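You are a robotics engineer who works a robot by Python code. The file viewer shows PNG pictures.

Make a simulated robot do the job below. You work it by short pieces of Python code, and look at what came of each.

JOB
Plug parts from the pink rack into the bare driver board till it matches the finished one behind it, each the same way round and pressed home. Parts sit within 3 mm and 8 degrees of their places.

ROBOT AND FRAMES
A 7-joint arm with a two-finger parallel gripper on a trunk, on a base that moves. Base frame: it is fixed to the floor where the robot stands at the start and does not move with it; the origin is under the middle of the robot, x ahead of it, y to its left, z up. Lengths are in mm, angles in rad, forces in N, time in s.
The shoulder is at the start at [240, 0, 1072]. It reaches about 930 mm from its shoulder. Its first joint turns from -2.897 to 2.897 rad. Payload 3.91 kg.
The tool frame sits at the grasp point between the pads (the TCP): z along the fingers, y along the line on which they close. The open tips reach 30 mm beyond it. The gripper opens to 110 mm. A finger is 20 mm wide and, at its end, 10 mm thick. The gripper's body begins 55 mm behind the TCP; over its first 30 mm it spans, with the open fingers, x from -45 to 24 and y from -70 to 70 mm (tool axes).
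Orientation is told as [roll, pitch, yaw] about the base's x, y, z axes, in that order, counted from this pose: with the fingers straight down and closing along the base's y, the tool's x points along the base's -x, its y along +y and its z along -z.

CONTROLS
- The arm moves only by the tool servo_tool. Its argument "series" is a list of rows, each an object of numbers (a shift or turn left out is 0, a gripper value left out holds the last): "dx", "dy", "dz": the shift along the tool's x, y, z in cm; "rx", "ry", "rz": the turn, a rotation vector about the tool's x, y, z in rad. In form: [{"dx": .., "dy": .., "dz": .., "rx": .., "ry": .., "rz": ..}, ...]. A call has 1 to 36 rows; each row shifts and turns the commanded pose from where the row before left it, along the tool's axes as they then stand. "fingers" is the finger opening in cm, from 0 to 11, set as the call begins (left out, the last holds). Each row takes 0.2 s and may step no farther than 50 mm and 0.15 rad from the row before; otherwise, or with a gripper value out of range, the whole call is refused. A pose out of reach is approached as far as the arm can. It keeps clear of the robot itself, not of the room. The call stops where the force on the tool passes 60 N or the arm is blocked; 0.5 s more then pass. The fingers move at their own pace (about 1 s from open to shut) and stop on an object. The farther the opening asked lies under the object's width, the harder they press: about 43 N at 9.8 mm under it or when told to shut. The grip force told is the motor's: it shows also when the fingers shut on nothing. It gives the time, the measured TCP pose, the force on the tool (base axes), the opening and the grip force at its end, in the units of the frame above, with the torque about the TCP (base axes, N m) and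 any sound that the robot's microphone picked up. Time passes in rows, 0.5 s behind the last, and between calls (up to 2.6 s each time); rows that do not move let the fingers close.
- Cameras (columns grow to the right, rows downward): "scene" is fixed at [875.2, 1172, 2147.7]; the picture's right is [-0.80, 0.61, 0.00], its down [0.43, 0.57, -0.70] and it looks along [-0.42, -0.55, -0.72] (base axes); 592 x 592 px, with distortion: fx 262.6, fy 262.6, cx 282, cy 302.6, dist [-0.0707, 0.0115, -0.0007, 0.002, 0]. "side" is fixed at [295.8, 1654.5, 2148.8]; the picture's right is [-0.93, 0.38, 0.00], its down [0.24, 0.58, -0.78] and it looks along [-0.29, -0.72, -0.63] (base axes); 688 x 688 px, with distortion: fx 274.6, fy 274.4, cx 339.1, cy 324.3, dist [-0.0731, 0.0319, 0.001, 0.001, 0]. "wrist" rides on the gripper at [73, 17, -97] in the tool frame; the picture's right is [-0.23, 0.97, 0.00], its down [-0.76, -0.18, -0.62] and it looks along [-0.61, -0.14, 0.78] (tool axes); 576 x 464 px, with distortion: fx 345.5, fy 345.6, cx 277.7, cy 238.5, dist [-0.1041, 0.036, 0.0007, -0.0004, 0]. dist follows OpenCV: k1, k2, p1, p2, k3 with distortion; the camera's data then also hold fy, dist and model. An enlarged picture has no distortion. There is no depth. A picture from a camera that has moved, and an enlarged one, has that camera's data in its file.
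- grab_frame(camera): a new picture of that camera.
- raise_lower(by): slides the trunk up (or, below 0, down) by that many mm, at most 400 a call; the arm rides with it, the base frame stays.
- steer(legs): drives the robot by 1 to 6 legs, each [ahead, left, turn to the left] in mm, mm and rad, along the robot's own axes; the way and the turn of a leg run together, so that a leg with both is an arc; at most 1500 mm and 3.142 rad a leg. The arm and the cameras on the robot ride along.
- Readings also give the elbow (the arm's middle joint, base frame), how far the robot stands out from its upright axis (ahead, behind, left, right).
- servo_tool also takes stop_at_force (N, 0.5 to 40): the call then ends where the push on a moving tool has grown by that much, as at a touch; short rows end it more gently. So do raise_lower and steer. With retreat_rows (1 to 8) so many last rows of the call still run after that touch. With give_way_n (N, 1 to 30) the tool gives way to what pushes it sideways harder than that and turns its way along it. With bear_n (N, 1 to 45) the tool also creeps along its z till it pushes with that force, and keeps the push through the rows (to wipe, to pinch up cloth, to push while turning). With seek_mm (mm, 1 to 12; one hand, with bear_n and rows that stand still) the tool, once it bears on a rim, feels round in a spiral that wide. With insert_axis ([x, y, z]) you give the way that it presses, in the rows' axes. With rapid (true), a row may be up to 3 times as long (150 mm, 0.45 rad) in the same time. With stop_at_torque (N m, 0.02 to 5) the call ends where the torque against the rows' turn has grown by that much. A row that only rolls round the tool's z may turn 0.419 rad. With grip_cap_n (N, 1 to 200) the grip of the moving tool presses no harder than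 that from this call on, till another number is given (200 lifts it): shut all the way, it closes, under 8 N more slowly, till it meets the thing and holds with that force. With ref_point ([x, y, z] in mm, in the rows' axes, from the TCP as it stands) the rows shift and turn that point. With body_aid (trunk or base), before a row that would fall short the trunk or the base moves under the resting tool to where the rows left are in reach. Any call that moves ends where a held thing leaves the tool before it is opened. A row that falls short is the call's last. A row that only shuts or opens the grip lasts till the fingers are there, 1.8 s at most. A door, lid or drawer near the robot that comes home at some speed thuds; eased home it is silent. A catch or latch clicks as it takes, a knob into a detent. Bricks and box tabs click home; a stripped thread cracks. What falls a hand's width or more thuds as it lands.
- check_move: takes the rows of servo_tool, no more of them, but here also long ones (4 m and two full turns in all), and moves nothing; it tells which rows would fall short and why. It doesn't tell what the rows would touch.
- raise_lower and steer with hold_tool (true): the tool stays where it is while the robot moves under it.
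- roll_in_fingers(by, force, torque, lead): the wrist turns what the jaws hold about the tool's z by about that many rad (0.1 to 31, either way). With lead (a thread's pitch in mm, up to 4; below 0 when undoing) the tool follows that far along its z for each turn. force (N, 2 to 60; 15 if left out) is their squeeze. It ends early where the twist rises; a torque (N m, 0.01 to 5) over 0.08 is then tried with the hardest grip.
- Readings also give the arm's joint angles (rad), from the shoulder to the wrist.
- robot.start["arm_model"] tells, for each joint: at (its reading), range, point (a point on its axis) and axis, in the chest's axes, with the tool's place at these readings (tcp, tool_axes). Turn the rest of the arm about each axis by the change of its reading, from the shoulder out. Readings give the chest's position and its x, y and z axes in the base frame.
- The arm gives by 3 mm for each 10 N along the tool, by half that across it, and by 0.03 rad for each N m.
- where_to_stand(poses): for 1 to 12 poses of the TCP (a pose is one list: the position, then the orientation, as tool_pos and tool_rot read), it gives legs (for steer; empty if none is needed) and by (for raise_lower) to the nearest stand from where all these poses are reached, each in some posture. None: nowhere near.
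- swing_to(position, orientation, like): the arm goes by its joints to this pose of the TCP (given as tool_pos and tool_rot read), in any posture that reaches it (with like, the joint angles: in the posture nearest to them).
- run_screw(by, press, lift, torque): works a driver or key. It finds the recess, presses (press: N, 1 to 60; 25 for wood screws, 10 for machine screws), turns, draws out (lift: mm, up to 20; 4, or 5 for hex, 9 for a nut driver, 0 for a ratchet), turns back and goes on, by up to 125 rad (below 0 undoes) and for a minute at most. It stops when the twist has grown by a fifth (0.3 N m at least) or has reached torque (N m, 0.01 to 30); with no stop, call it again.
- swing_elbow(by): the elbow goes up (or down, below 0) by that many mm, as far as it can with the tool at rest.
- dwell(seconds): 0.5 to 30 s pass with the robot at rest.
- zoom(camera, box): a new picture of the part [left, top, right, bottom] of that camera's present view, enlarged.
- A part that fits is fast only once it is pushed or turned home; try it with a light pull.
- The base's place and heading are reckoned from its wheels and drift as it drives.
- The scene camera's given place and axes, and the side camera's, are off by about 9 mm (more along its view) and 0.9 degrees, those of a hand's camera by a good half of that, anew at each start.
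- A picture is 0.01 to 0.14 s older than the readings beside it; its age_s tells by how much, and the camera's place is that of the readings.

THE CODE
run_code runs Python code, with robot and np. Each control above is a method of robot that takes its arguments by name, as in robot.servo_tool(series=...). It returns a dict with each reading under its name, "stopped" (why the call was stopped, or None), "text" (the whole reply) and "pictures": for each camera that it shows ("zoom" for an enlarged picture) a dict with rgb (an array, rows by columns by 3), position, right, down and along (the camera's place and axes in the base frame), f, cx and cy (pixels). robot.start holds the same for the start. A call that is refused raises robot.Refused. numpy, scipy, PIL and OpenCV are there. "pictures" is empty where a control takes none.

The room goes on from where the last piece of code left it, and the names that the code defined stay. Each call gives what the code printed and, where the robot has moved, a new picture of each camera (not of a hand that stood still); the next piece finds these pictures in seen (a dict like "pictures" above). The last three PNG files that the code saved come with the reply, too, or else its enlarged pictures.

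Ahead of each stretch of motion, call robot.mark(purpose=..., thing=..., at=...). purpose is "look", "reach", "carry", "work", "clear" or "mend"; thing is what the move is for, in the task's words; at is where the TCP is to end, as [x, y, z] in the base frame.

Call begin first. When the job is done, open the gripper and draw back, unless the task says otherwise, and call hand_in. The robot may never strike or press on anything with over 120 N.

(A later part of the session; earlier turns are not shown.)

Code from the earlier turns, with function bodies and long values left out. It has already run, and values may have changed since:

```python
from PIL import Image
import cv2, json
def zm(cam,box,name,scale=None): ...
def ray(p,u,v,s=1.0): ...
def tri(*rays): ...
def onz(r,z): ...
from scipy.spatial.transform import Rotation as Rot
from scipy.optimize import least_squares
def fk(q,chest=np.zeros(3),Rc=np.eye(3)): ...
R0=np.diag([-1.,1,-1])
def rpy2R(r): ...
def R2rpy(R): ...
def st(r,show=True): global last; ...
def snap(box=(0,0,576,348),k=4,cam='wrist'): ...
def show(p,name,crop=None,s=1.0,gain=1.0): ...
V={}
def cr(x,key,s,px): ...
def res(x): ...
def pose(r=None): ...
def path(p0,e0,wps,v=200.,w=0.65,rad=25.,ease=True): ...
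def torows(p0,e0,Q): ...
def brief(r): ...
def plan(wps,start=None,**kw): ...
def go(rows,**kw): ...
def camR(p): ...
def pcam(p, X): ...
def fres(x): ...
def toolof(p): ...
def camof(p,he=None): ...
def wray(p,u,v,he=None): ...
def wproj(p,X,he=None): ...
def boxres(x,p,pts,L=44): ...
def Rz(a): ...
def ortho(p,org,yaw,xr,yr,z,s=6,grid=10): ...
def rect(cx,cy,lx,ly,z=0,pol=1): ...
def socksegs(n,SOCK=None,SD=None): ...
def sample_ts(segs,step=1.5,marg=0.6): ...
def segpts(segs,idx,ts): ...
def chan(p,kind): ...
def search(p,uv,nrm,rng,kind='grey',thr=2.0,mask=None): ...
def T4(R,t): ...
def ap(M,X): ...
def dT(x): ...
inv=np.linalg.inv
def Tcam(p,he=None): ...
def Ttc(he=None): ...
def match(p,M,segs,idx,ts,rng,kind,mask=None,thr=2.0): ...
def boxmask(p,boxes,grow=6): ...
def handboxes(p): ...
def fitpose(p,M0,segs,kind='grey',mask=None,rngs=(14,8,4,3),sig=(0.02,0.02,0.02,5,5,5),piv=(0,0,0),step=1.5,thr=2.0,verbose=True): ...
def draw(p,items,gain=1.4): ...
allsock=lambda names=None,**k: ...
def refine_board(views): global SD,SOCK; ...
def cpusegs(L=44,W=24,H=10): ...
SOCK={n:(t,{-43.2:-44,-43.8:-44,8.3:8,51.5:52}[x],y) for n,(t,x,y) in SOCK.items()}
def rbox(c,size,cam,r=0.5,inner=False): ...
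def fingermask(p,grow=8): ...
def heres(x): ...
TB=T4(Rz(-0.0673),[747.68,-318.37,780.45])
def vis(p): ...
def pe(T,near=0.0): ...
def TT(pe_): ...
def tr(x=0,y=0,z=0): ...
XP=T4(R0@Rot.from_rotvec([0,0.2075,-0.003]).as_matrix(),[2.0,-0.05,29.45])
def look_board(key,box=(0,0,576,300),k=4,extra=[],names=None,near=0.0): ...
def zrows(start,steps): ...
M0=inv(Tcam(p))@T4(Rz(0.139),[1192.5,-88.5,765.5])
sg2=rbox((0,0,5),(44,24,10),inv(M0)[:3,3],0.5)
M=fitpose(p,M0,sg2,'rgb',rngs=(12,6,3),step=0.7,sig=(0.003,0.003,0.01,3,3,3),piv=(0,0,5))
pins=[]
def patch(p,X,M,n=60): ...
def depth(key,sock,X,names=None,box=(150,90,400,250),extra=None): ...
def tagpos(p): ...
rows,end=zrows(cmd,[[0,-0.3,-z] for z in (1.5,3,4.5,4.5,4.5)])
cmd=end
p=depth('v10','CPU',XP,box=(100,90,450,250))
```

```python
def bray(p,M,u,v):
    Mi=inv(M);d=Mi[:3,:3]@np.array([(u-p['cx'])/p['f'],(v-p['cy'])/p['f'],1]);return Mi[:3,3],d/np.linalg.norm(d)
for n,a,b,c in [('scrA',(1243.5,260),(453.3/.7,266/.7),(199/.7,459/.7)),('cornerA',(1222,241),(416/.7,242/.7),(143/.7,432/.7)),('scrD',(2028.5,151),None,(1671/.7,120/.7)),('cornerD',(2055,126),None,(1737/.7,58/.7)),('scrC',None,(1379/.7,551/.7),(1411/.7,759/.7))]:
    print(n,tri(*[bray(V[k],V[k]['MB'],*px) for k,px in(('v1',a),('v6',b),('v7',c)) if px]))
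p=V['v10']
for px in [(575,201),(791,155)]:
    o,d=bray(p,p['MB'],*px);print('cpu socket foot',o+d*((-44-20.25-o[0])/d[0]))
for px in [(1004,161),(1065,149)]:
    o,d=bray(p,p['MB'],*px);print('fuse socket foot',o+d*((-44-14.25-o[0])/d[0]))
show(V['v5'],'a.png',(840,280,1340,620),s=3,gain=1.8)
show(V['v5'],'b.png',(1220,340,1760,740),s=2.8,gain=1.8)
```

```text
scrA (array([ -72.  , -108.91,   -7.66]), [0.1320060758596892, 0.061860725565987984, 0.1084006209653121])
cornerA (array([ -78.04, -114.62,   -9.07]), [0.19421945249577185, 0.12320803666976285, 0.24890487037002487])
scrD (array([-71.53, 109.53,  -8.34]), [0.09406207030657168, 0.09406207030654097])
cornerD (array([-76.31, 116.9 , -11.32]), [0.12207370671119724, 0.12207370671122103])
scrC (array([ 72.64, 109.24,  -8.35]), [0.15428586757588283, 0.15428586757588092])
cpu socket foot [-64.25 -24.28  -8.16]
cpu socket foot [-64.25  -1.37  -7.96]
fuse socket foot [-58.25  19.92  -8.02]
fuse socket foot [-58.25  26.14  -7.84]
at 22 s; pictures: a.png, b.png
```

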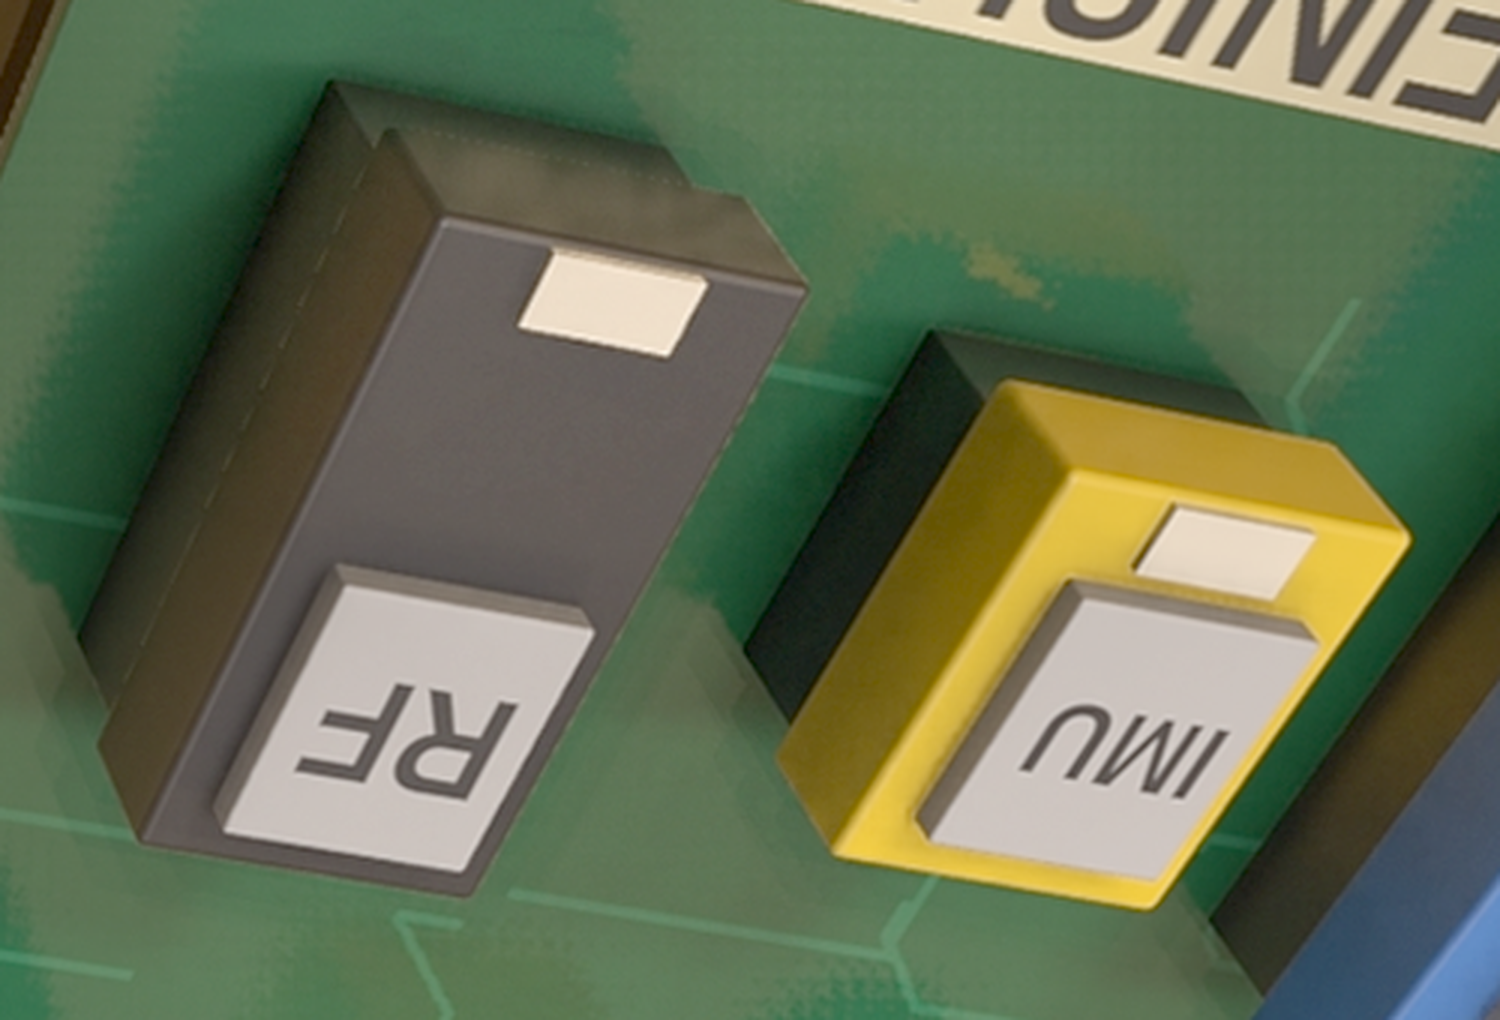

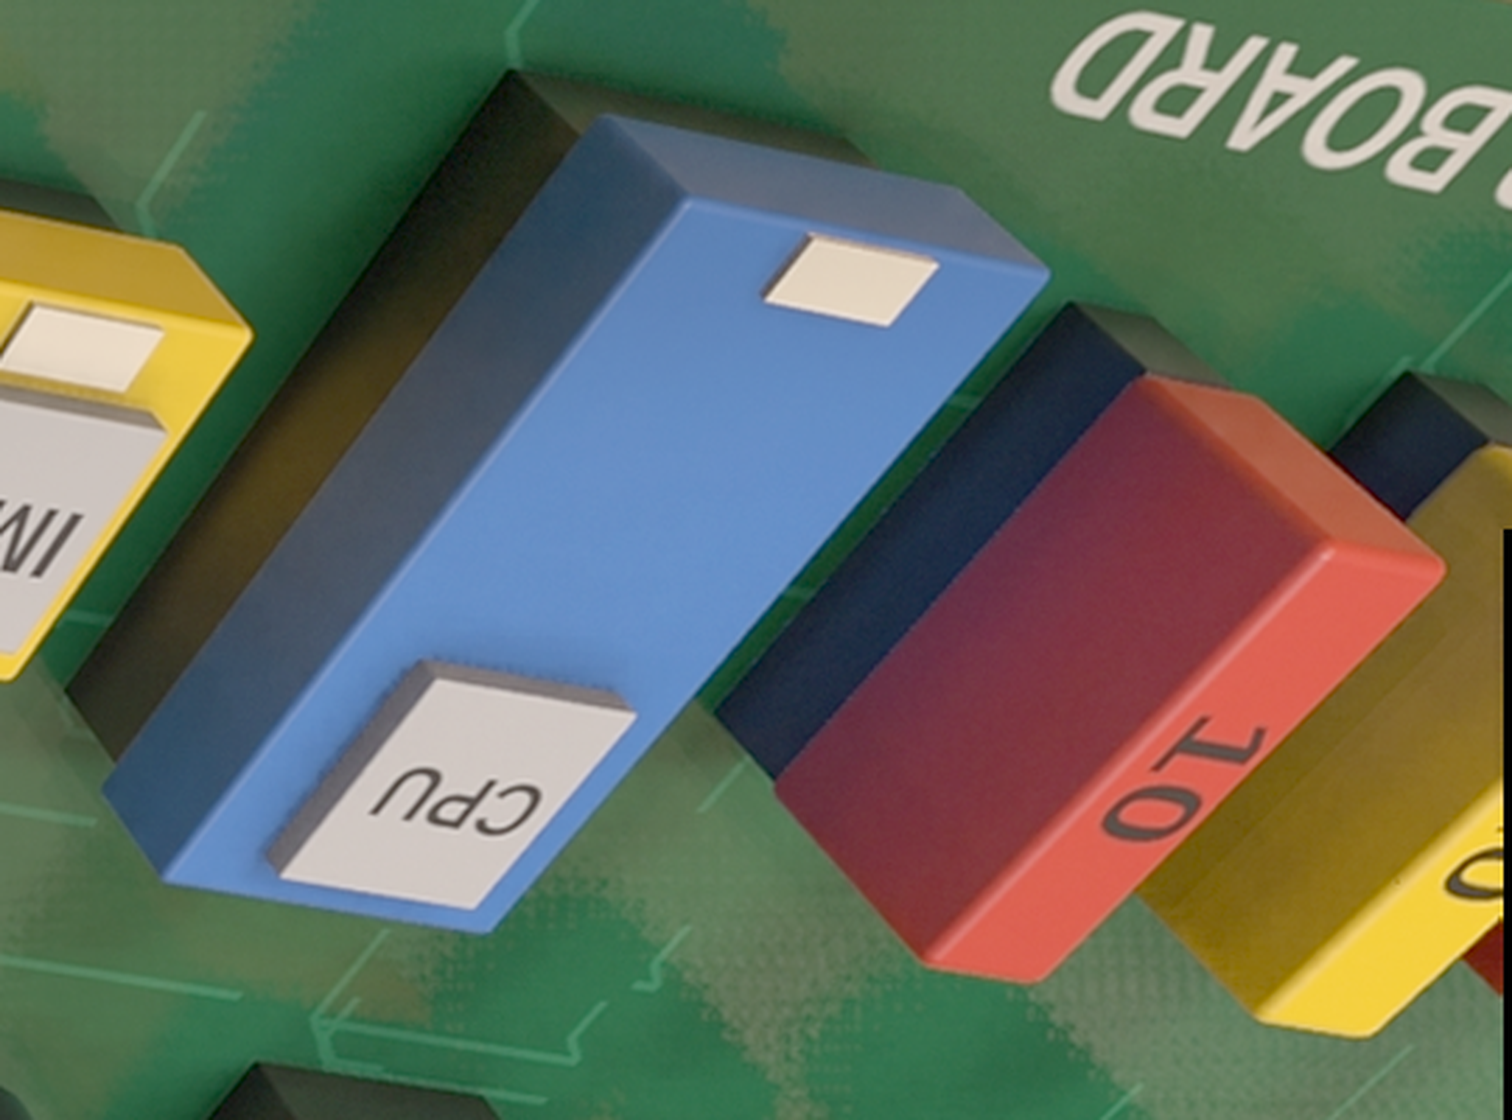

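```python
ca=lambda u,v:(840+(u+.5)/3-.5,280+(v+.5)/3-.5); cb=lambda u,v:(1220+(u+.5)/2.8-.5,340+(v+.5)/2.8-.5)
pts=[((-59.25,-100.5,-8),ca(330,81)),((-59.25,-81.5,-8),ca(667,147)),((-28.75,-100.5,-8),ca(78,640)),((-53.25,-62.5,-8),ca(932,329)),((-53.25,-43.5,-8),ca(1240,391)),((-34.75,-62.5,-8),ca(745,650)),
((-64.25,-24.5,-8),cb(512,69)),((-64.25,-1.5,-8),cb(848,138)),((-23.75,-24.5,-8),cb(65,692)),((-58.25,19.9,-8),cb(1070,301)),((-58.25,26.1,-8),cb(1147,317)),((-29.75,19.9,-8),cb(715,710)),((-58.25,44.9,-8),cb(1412,372)),
((0.75,-63.5,-8),(984,669)),((0.75,8.5,-8),(1310,720)),((39.75,-100,-8),(730,802)),((-72,-109,-7.6),(938,205))]
p=V['v5'];X=np.array([a for a,b in pts],float);U=np.array([b for a,b in pts],float)
M0=inv(Tcam(p))@T4(Rz(-0.3),[1005,198,780])
s=least_squares(lambda x:(pcam(p,ap(M0@dT(x),X))-U).ravel(),np.zeros(6),loss='soft_l1');MF=M0@dT(s.x);print(s.fun.round(1));W=Tcam(p)@MF;print(W[:3,3],Rot.from_matrix(W[:3,:3]).as_rotvec()*1e3)
def solvebox(c,obs):
    def f(x):
        L,Wd,z0,z1=x
        return np.concatenate([pcam(p,ap(MF,[c[0]+{'n':-1,'f':1}[k[1]]*L/2,c[1]+{'l':-1,'r':1}[k[2]]*Wd/2,{'b':z0,'t':z1}[k[0]]]))-u for k,u in obs.items()])
    s=least_squares(f,[20,20,0,10]);return s.x,abs(s.fun).max().round(1)
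print('RF',solvebox((-44,-91),dict(bnl=ca(388,127),tnl=ca(441,217),tnr=ca(809,290),bnr=ca(742,196),tfl=ca(139,843),tfr=ca(474,897),bfl=ca(98,745))))
print('IMU',solvebox((-44,-53),dict(bnl=ca(1002,379),tnl=ca(1071,472),tnr=ca(1413,539),bnr=ca(1334,443),tfl=ca(833,856),tfr=ca(1157,913),bfl=ca(777,758))))
print('CPU',solvebox((-44,-13),dict(bnl=cb(601,114),tnl=cb(688,198),tnr=cb(1051,272),bnr=cb(960,188),tfl=cb(163,882),tfr=cb(487,935),bfl=cb(102,790))))
print('F1',solvebox((-44,23),dict(bnl=cb(1147,373),tnl=cb(1327,548),tnr=cb(1449,568),bnr=cb(1253,395),tfl=cb(925,964),tfr=cb(1040,984),bfl=cb(774,788))))
print('relay',solvebox((8,-54),dict(bnl=(993,696),bnr=(1087,709),tnl=(1027,761),tnr=(1124,775),tfl=(985,828),tfr=(1081,840),bfl=(958,757))))
print('drv',solvebox((52,-54),dict(bnl=(900,848),bnr=(985,859),tnl=(912,878),tnr=(1000,888),tfl=(868,965))))
show(V['v5'],'a.png',(700,640,1320,1040),s=2.6,gain=1.8)
```

```text
[ 0.2 -0.4  0.7  0.8  0.4 -0.3 -0.4  0.2  0.8  0.2 -0.1  0.1 -1.  -0.4  0.1  0.5  0.5 -0.2 -0.3 -0.2  2.5  0.3  0.   1.2 -2.  -0.9 -1.6  0.   2.1 -0.6 -0.5
 -0.1 -0.6 -0.1]
[1004.78  203.01  780.49] [  -2.2    -4.16 -292.01]
RF (array([33.37, 19.53,  0.53, 10.21]), np.float64(1.2))
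IMU (array([21.63, 19.8 ,  0.68, 10.37]), np.float64(1.3))
CPU (array([43.66, 23.59,  0.84, 10.23]), np.float64(1.5))
F1 (array([28.39,  8.15,  0.87, 19.11]), np.float64(2.1))
relay (array([15.02, 19.38,  0.19, 19.7 ]), np.float64(1.9))
drv (array([24.59, 19.  , -0.41,  9.13]), np.float64(4.1))
at 22 s; pictures: a.png
```

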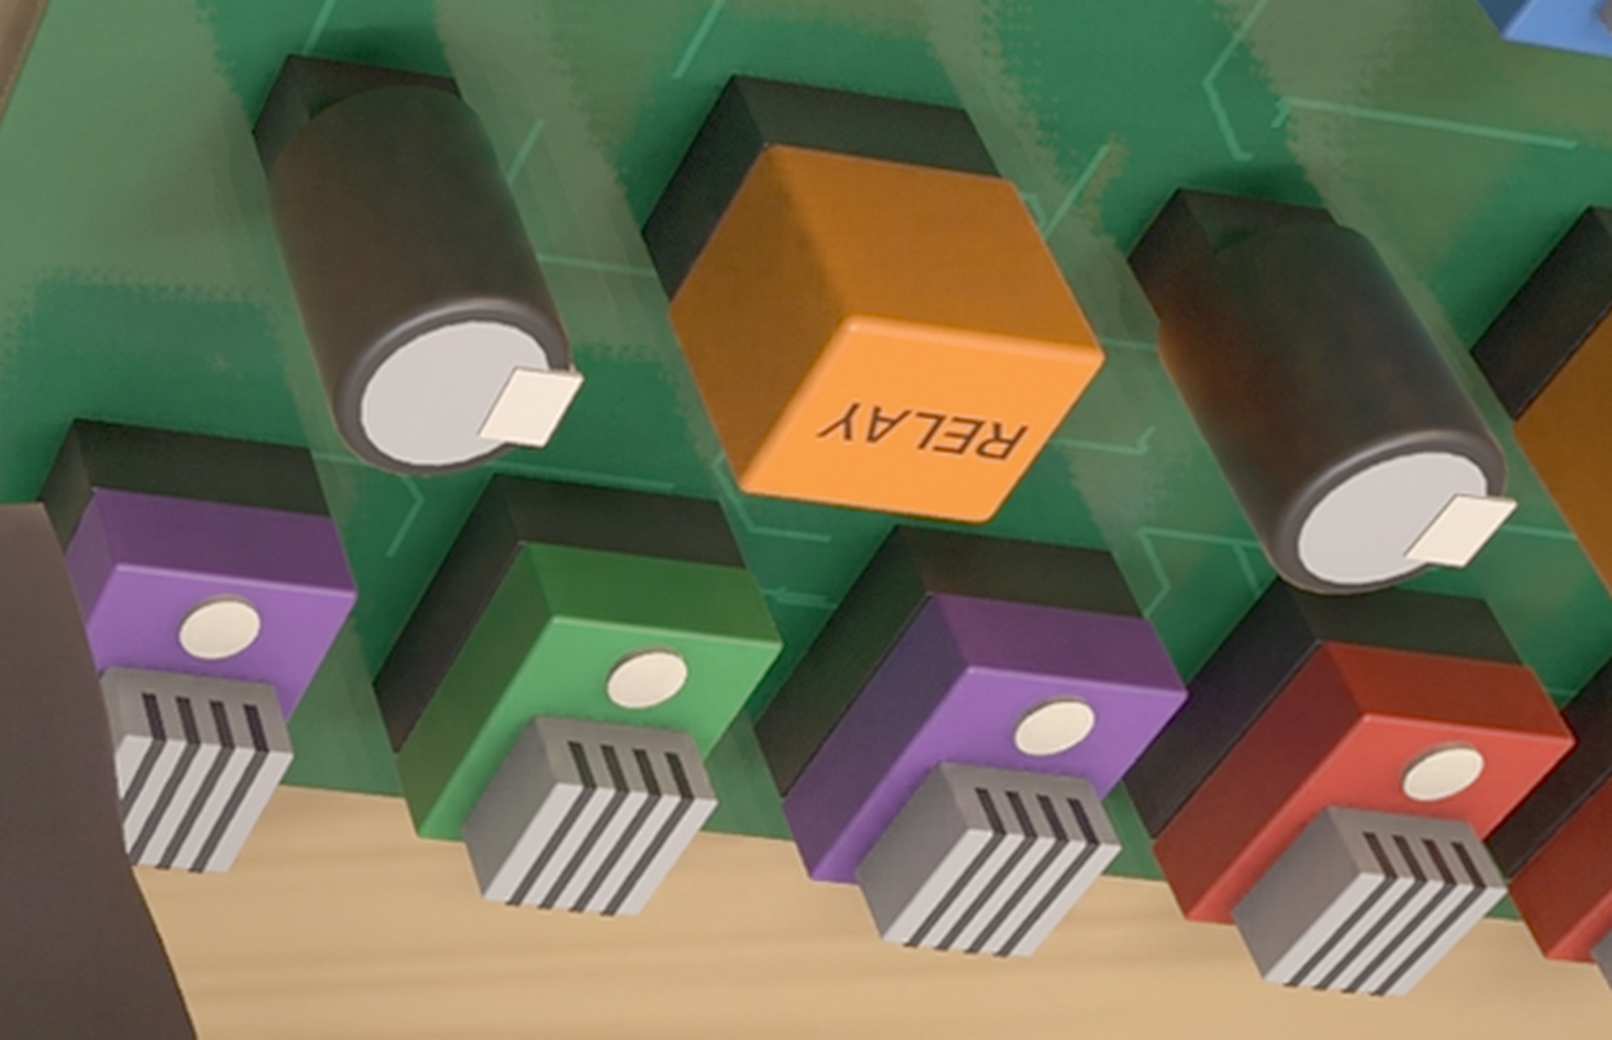

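```python
robot.mark(purpose='mend',thing='CPU module, grip higher',at=[704,-329,814])
v=pe(vis(V['v10']))
rows,end=zrows(cmd,[[0,0.1,4.5],[0,0.2,8],[0,0.3,9.3]])
r=go(rows);cmd=end
off=np.array([0.45,1.05,0.1])   # seen pose minus commanded pose hereabouts
tg=pe(TB@tr(-44,-13,3.9+30)@T4(R0,[0,0,0]));tg=(tg[0]-off,tg[1]-[0,0,0.002]);print(tg,cmd)
rows=[{},{},{}]+plan([tg],start=cmd,v=40,w=0.4)
r=go(rows,fingers=3.0);cmd=tg
p=look_board('v11',box=(100,60,450,270),extra=[(inv(Ttc())@T4(R0,[0,0,32]),(-22,-12,-7),(22,12,13))])
M0=p['MB']@tr(-44,-13,1.5);sg=rbox((0,0,5),(44,24,10),inv(M0)[:3,3],0.5)
M=fitpose(p,M0,sg,'rgb',mask=fingermask(p),rngs=(14,8,4,3),step=0.7,sig=(0.005,0.005,0.01,0.3,0.4,2),piv=(0,0,5));E=inv(p['MB']@tr(-44,-13,0))@M;print(E[:3,3],Rot.from_matrix(E[:3,:3]).as_rotvec()*1e3)
show(draw(p,[(M,sg,(0,255,255))],1.5),'a.png')
```

```text
t 22.5 pos [699.4, -330.2, 811.4] rot [0.002, -0.207, -0.064] F [-0.2, 3.2, 0.0] T [0.06, 0.0, -0.04] open 22.6 43.1 q [-1.321, 1.487, 1.691, 2.112, 1.878, 1.393, 2.176] stop: None ["joints allow a turn about the tool's z of: [0.873, -5.411]"]
(array([ 702.46, -329.43,  814.25]), array([ 0.  ,  0.  , -0.07])) (array([ 698.43, -329.24,  811.98]), array([-0.  , -0.21, -0.06]))
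t 24.6 pos [702.7, -331.1, 813.6] rot [-0.002, -0.002, -0.072] F [0.2, -0.1, -0.2] T [0.04, 0.03, -0.01] open 29.9 0.1 q [-1.23, 1.506, 1.672, 1.955, 1.667, 1.499, 2.272] stop: None ["joints allow a turn about the tool's z of: [0.698, -5.411]"]
  fit n 1528 295 inl 266 med 0.35 x [ 0.43  0.29 -1.3   0.48 -0.59 -0.09]
vis-cmd [ 0.75  0.43 -0.08] [-3.71  0.6   1.44]  cam-cmd [ 1.18 -0.15 -0.16]  read-cmd [ 0.24 -1.67 -0.65]
  fit n 202 158 inl 154 med 0.34 x [ 9.18 10.08  6.09 -0.36  0.09  2.03]
[-0.41  0.14  3.53] [ 9.18 10.08  6.09]
at 25 s; pictures: scene, wrist, side, a.png
```

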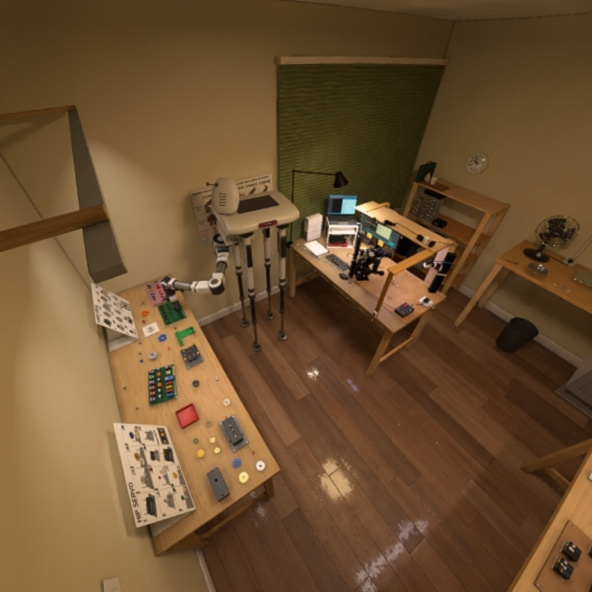

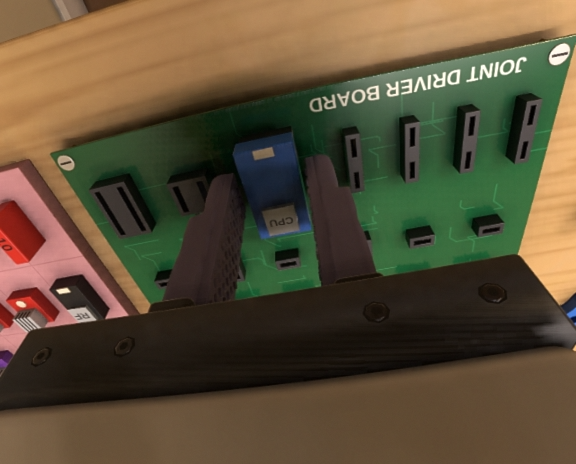

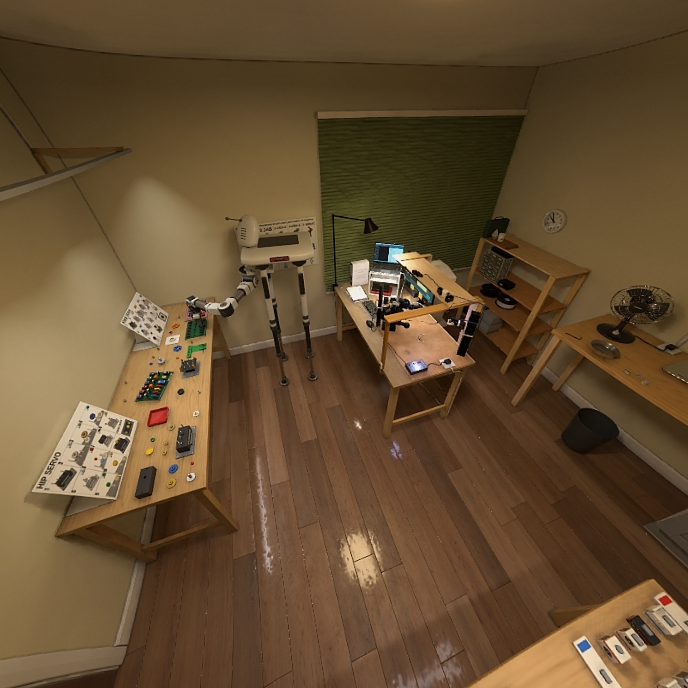

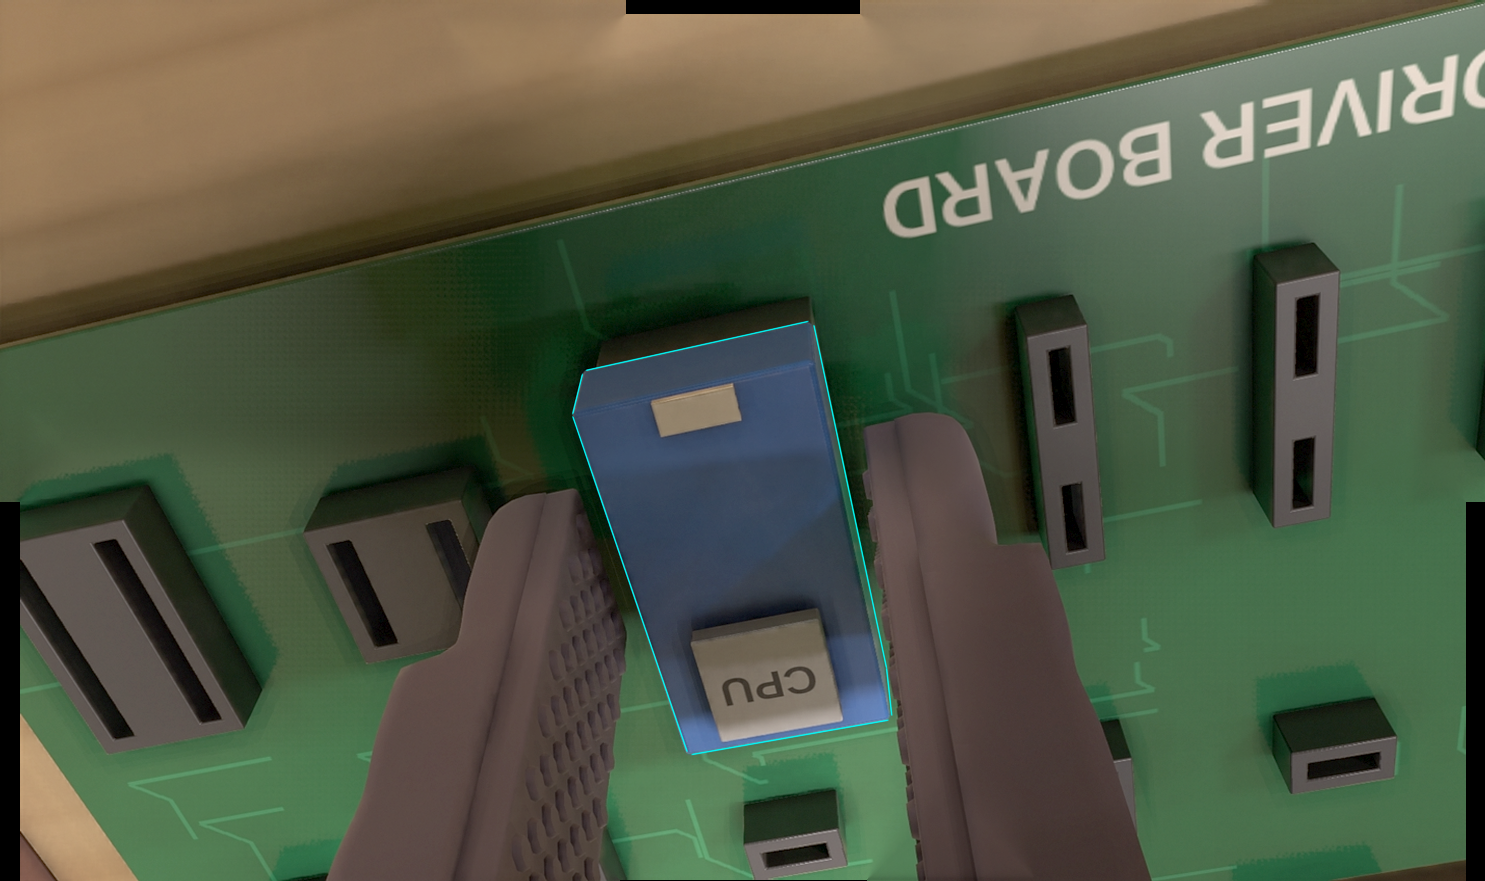

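```python
robot.mark(purpose='work',thing='CPU module, press home',at=[703,-329.5,812])
rows,end=zrows(cmd,[[0,0.4,1.3,0.003,0,0],[0,0.4,1.3,0.003,0,0]])
r=go(rows+[{}],fingers=0);cmd=end
p=look_board('v12',box=(100,90,450,250),extra=[(inv(Ttc())@T4(R0,[0,0,32]),(-22,-12,-7),(22,12,13))])
rows,end=zrows(cmd,[[0,0,-z] for z in (2,4,6,8,9.5,9.5,9.5)])
r=go(rows);cmd=end
p=look_board('v13',box=(100,90,450,250),extra=[(inv(Ttc())@T4(R0,[0,0,32]),(-22,-12,-7),(22,12,13))])
print('tips over socket',[(inv(TB)@vis(V[k])@np.array([0,0,30,1]))[:3] for k in('v12','v13')])
show(np.vstack([V['v12']['rgb'],p['rgb']]),'a.png',gain=1.5)
```

```text
t 25.7 pos [702.2, -329.6, 815.4] rot [-0.002, -0.002, -0.072] F [0.1, -0.5, -0.1] T [0.0, 0.0, -0.02] open 22.8 43.1 q [-1.234, 1.508, 1.669, 1.958, 1.663, 1.501, 2.272] stop: None ['mean force: [0.0, 0.13, -0.4]', "joints allow a turn about the tool's z of: [0.698, -5.411]"]
  fit n 1528 297 inl 261 med 0.36 x [ 1.28 -0.26 -1.96  0.3  -1.55  1.24]
vis-cmd [-0.1   0.69 -0.19] [-6.73  1.2   1.29]  cam-cmd [ 0.07 -0.83  1.02]  read-cmd [-0.26 -0.57 -0.15]
t 27.2 pos [702.3, -329.1, 812.6] rot [-0.002, -0.004, -0.072] F [-2.0, 0.9, 10.8] T [-0.06, 0.04, -0.03] open 22.8 42.9 q [-1.232, 1.504, 1.676, 1.955, 1.67, 1.496, 2.274] stop: None ['mean force: [-1.95, 0.27, 11.06]', "joints allow a turn about the tool's z of: [0.698, -5.411]", 'heard: snap']
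  fit n 1528 283 inl 245 med 0.36 x [-0.24  1.14 -0.12  0.83 -1.08 -0.18]
vis-cmd [0.23 0.71 6.36] [-7.06 -2.64  0.94]  cam-cmd [ 1.02 -0.41  6.23]  read-cmd [-0.16 -0.07  6.55]
tips over socket [array([-44.59, -13.1 ,   4.91]), array([-44.14, -13.08,   1.96])]
at 27 s; pictures: scene, wrist, side, a.png
```

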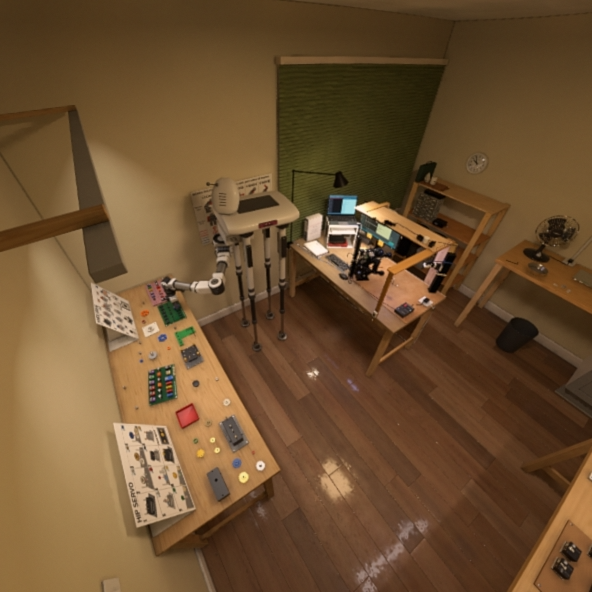

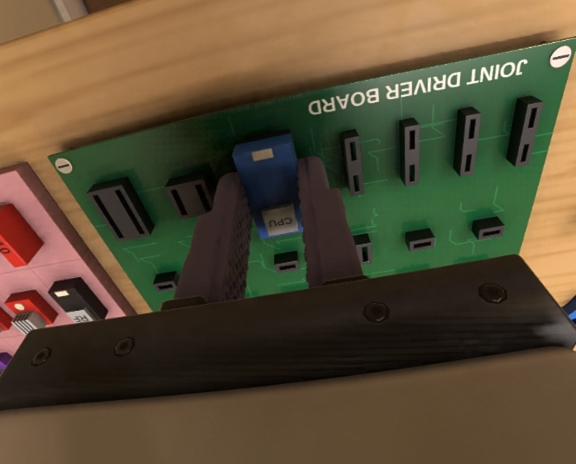

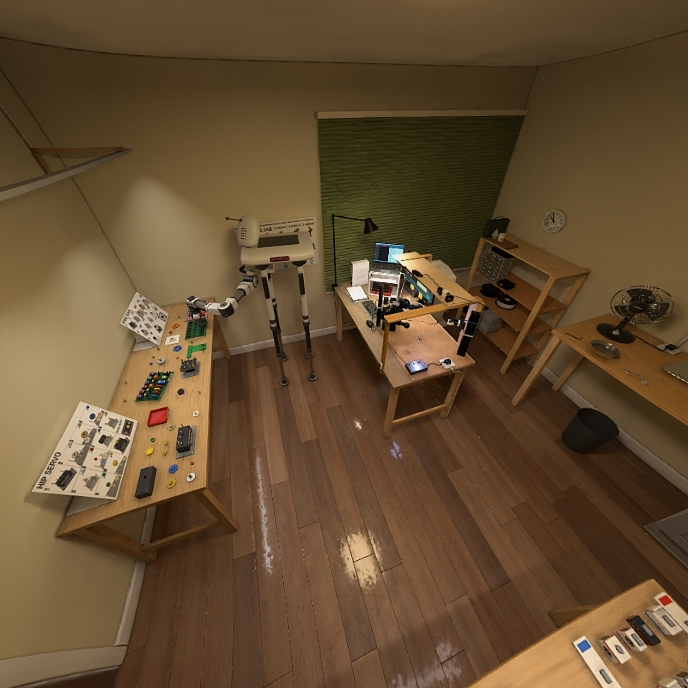

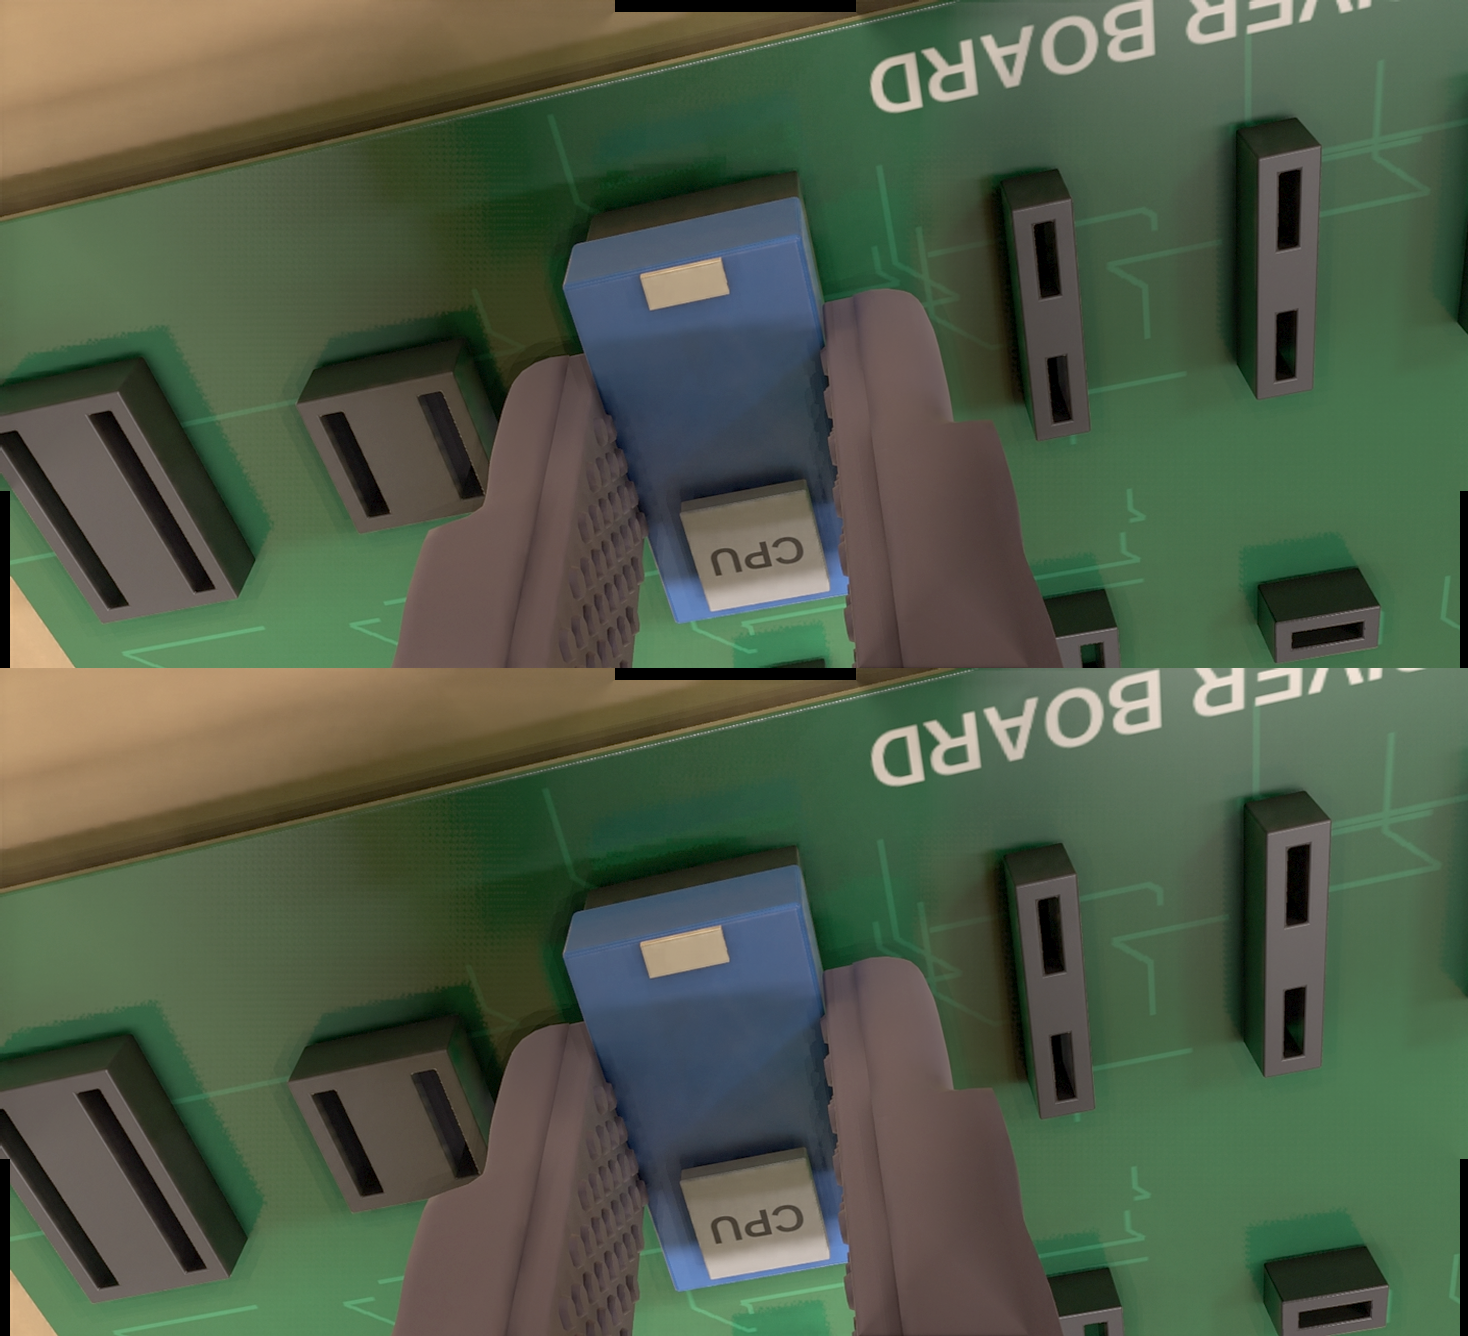

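```python
for n,a,b,c in [('r4',(1146,260),(335/.7,278/.7),(47/.7,470/.7)),('slot1 near',(1105,597),(513/.7,683/.7),(365/.7,884/.7)),('slot2 near',(1150,592),(557/.7,674/.7),(418/.7,875/.7)),('grid',(1022,277),(184/.7,322/.7),None),('grid2',(1164,425),(472/.7,492/.7),None)]:
    print(n,tri(*[bray(V[k],V[k]['MB'],*px) for k,px in(('v1',a),('v6',b),('v7',c)) if px]))
def orthoM(p,M,xr,yr,z,s=6,grid=10):
    xs=np.arange(xr[0],xr[1],1/s);ys=np.arange(yr[0],yr[1],1/s)
    X,Y=np.meshgrid(xs,ys,indexing='ij');uv=pcam(p,ap(M,np.stack([X,Y,0*X+z],-1))).astype(np.float32)
    im=cv2.remap(p['rgb'],uv[...,0],uv[...,1],cv2.INTER_CUBIC);im=(255*(im/255.)**(1/1.4)).astype(np.uint8).copy()
    if grid:
        for x in np.arange(np.ceil(xr[0]/grid)*grid,xr[1],grid):
            r_=int(round((x-xr[0])*s));im[r_,::6]=(255,255,0);cv2.putText(im,str(int(x)),(2,r_-2),0,0.4,(255,255,255),1)
        for y in np.arange(np.ceil(yr[0]/grid)*grid,yr[1],grid):
            c=int(round((y-yr[0])*s));im[::6,c]=(255,255,0);cv2.putText(im,str(int(y)),(c+2,12),0,0.4,(255,255,255),1)
    return im
Image.fromarray(orthoM(V['v1'],V['v1']['MB'],(-150,130),(-460,-110),-11.5,s=5)).save('a.png')
```

```text
r4 (array([ -74.36, -137.06,  -11.46]), [0.12406527645548218, 0.2719762729988736, 0.15795265930874794])
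slot1 near (array([  57.39, -163.78,  -10.92]), [0.21337377082616696, 0.034247684344482936, 0.19779434747318353])
slot2 near (array([  57.  , -147.77,  -10.57]), [0.058462535470739097, 0.14073985608130676, 0.11643494599321286])
grid (array([ -75.01, -174.3 ,   -9.81]), [0.21489289357131203, 0.21489289357127225])
grid2 (array([ -15.58, -136.81,   -9.58]), [0.3116757216461076, 0.31167572164611723])
at 27 s; pictures: a.png
```

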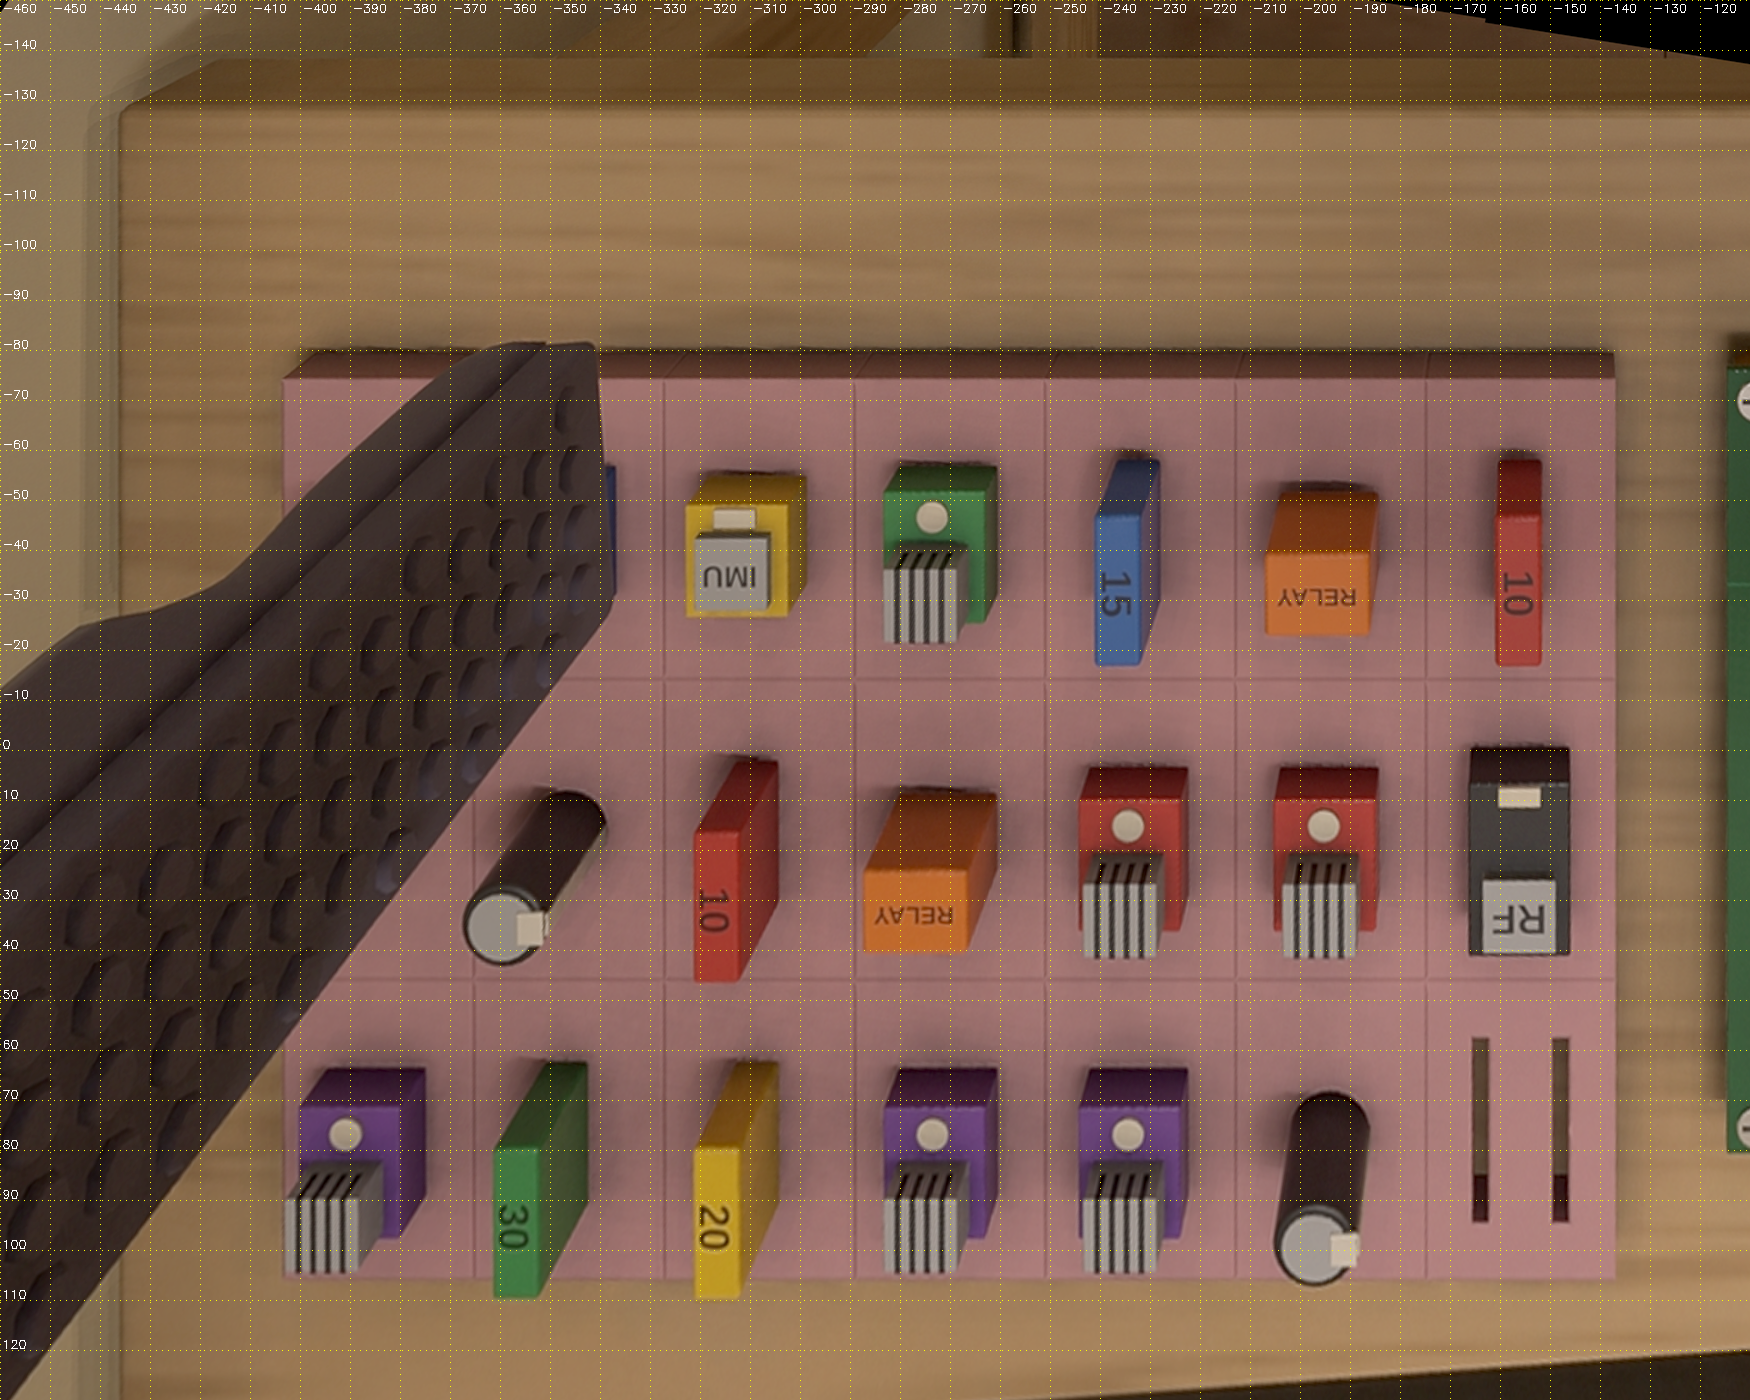

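```python
RK=np.array([15.7,-270,-11.3])
RACK={}
lay=[['cap','drv_blue','imu','drv_green','fuse15','relay','fuse10'],['cap','cap','fuse10','relay','drv_red','drv_red','rf'],['drv_purple','fuse30','fuse20','drv_purple','drv_purple','cap',None]]
for i in range(3):
    for j in range(7):
        if lay[i][j]: RACK[(i,j)]=lay[i][j]
def cell(c): return RK+[60*(c[0]-1),38*(c[1]-3),0]
YAW=1.5*np.pi
def toolat(Xb,tilt=0.0):
    """tool pose with the fingertips' middle at Xb (board frame), closing along the board's x, camera on the +y side"""
    R=Rot.from_euler('x',-tilt).as_matrix()@Rz(YAW)@R0
    return pe(TB@T4(R,np.array(Xb,float))@tr(0,0,-30),4.645)
up=(cmd[0]+[0,0,6.4],cmd[1])
h1=toolat(cell((1,6))+[0,0,38]);print(h1)
def turnrows(start,h1):
    Q=[np.r_[start[0]+[0,0,z],start[1]] for z in (7,20)]
    w=np.r_[0.5,np.ones(31),0.7,0.3];s=np.cumsum(w)/w.sum()
    a=start[0]+[0,0,20]
    for t in s:
        u=t*t*(3-2*t);pz=a+(h1[0]-a)*u;pz[2]+=32*np.sin(np.pi*t**0.6)
        Q.append(np.r_[pz,start[1]+(h1[1]-start[1])*t])
    return torows(start[0],start[1],Q)
rows=turnrows(up,h1);print(len(rows),max(np.linalg.norm([r_['rx'],r_['ry'],r_['rz']]) for r_ in rows))
def chk(wps): 
    Q=[np.r_[a,b] for a,b in wps];return robot.check_move(series=torows(cmd[0],cmd[1],Q))['text']
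mid=[(cmd[0]+[0,0,60],cmd[1]),(cmd[0]+[0,-50,60],np.array([0,0,1.5])),(cmd[0]+[0,-100,60],np.array([0,0,3.0])),h1]
print(chk(mid+[toolat(cell(c)+[0,0,2],0.08 if c[1]==0 else 0) for c in [(0,6),(0,4),(0,2),(0,0),(1,0),(2,0),(2,3)]]+[toolat([52,90,2]),toolat([-44,98,2]),toolat([-44,-91,2])]))
```

```text
(array([ 752.85, -475.07,  837.15]), array([0.  , 0.  , 4.65]))
36 0.14505815179184045
every row is in reach
at 27 s; pictures: scene, wrist, side
```

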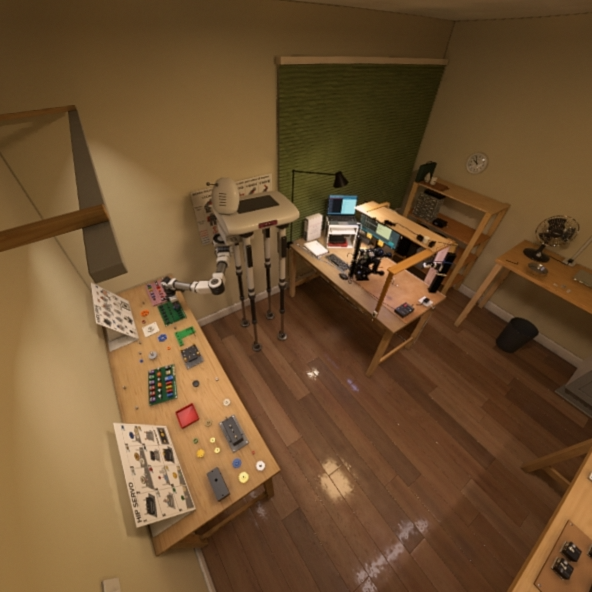

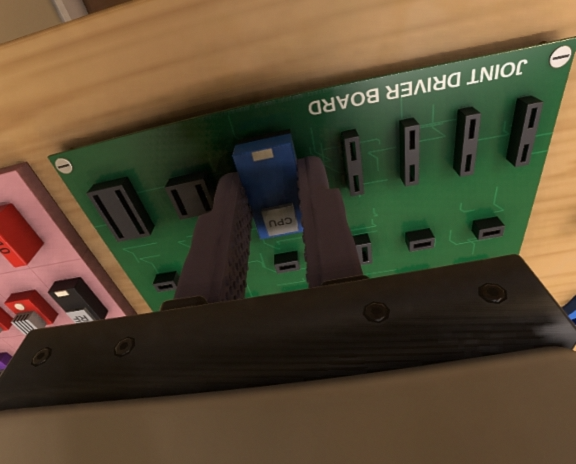

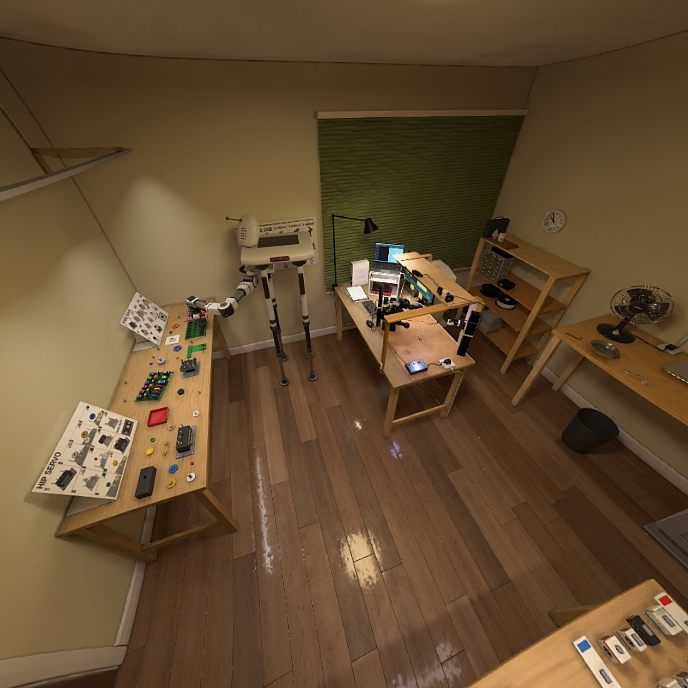

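```python
robot.mark(purpose='clear',thing='CPU module',at=[703,-329,832])
rows,end=zrows(cmd,[[0,0,6.4]]);r=go(rows);cmd=end
r=go([{}],fingers=3.1)
robot.mark(purpose='reach',thing='RF module in the rack',at=[753,-475,802])
rows=turnrows(cmd,h1)
r=go(rows,fingers=4.3);cmd=h1
p=V['v14']=snap((0,0,576,330),4)
m=boxmask(p,handboxes(p))
show(draw(p,[(inv(Tcam(p))@TB,allsock()+rect(RK[0],RK[1],180,266,RK[2]),(255,255,0))]),'a.png',s=0.7)
```

```text
t 27.7 pos [702.3, -329.1, 812.6] rot [-0.002, -0.002, -0.072] F [-0.5, -0.4, 0.2] T [-0.02, -0.06, 0.0] open 22.8 43.7 q [-1.234, 1.506, 1.676, 1.957, 1.669, 1.496, 2.272] stop: None ["joints allow a turn about the tool's z of: [0.698, -5.411]"]
t 29.1 pos [702.6, -329.3, 812.8] rot [0.0, 0.006, -0.07] F [0.5, 0.1, 1.1] T [0.01, 0.01, 0.04] open 30.9 0.1 q [-1.227, 1.508, 1.676, 1.951, 1.663, 1.501, 2.272] stop: None ['mean force: [-0.33, 0.23, -0.95]', "joints allow a turn about the tool's z of: [0.698, -5.411]"]
t 36.7 pos [753.3, -476.6, 836.3] rot [-0.001, -0.002, -1.639] F [-0.6, 0.1, 0.4] T [-0.01, -0.01, -0.01] open 42.9 0.1 q [-0.82, 1.597, 1.595, 1.719, 1.548, 1.543, -2.608] stop: None ["joints allow a turn about the tool's z of: [5.585, -0.524]"]
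at 37 s; pictures: scene, wrist, side, a.png
```

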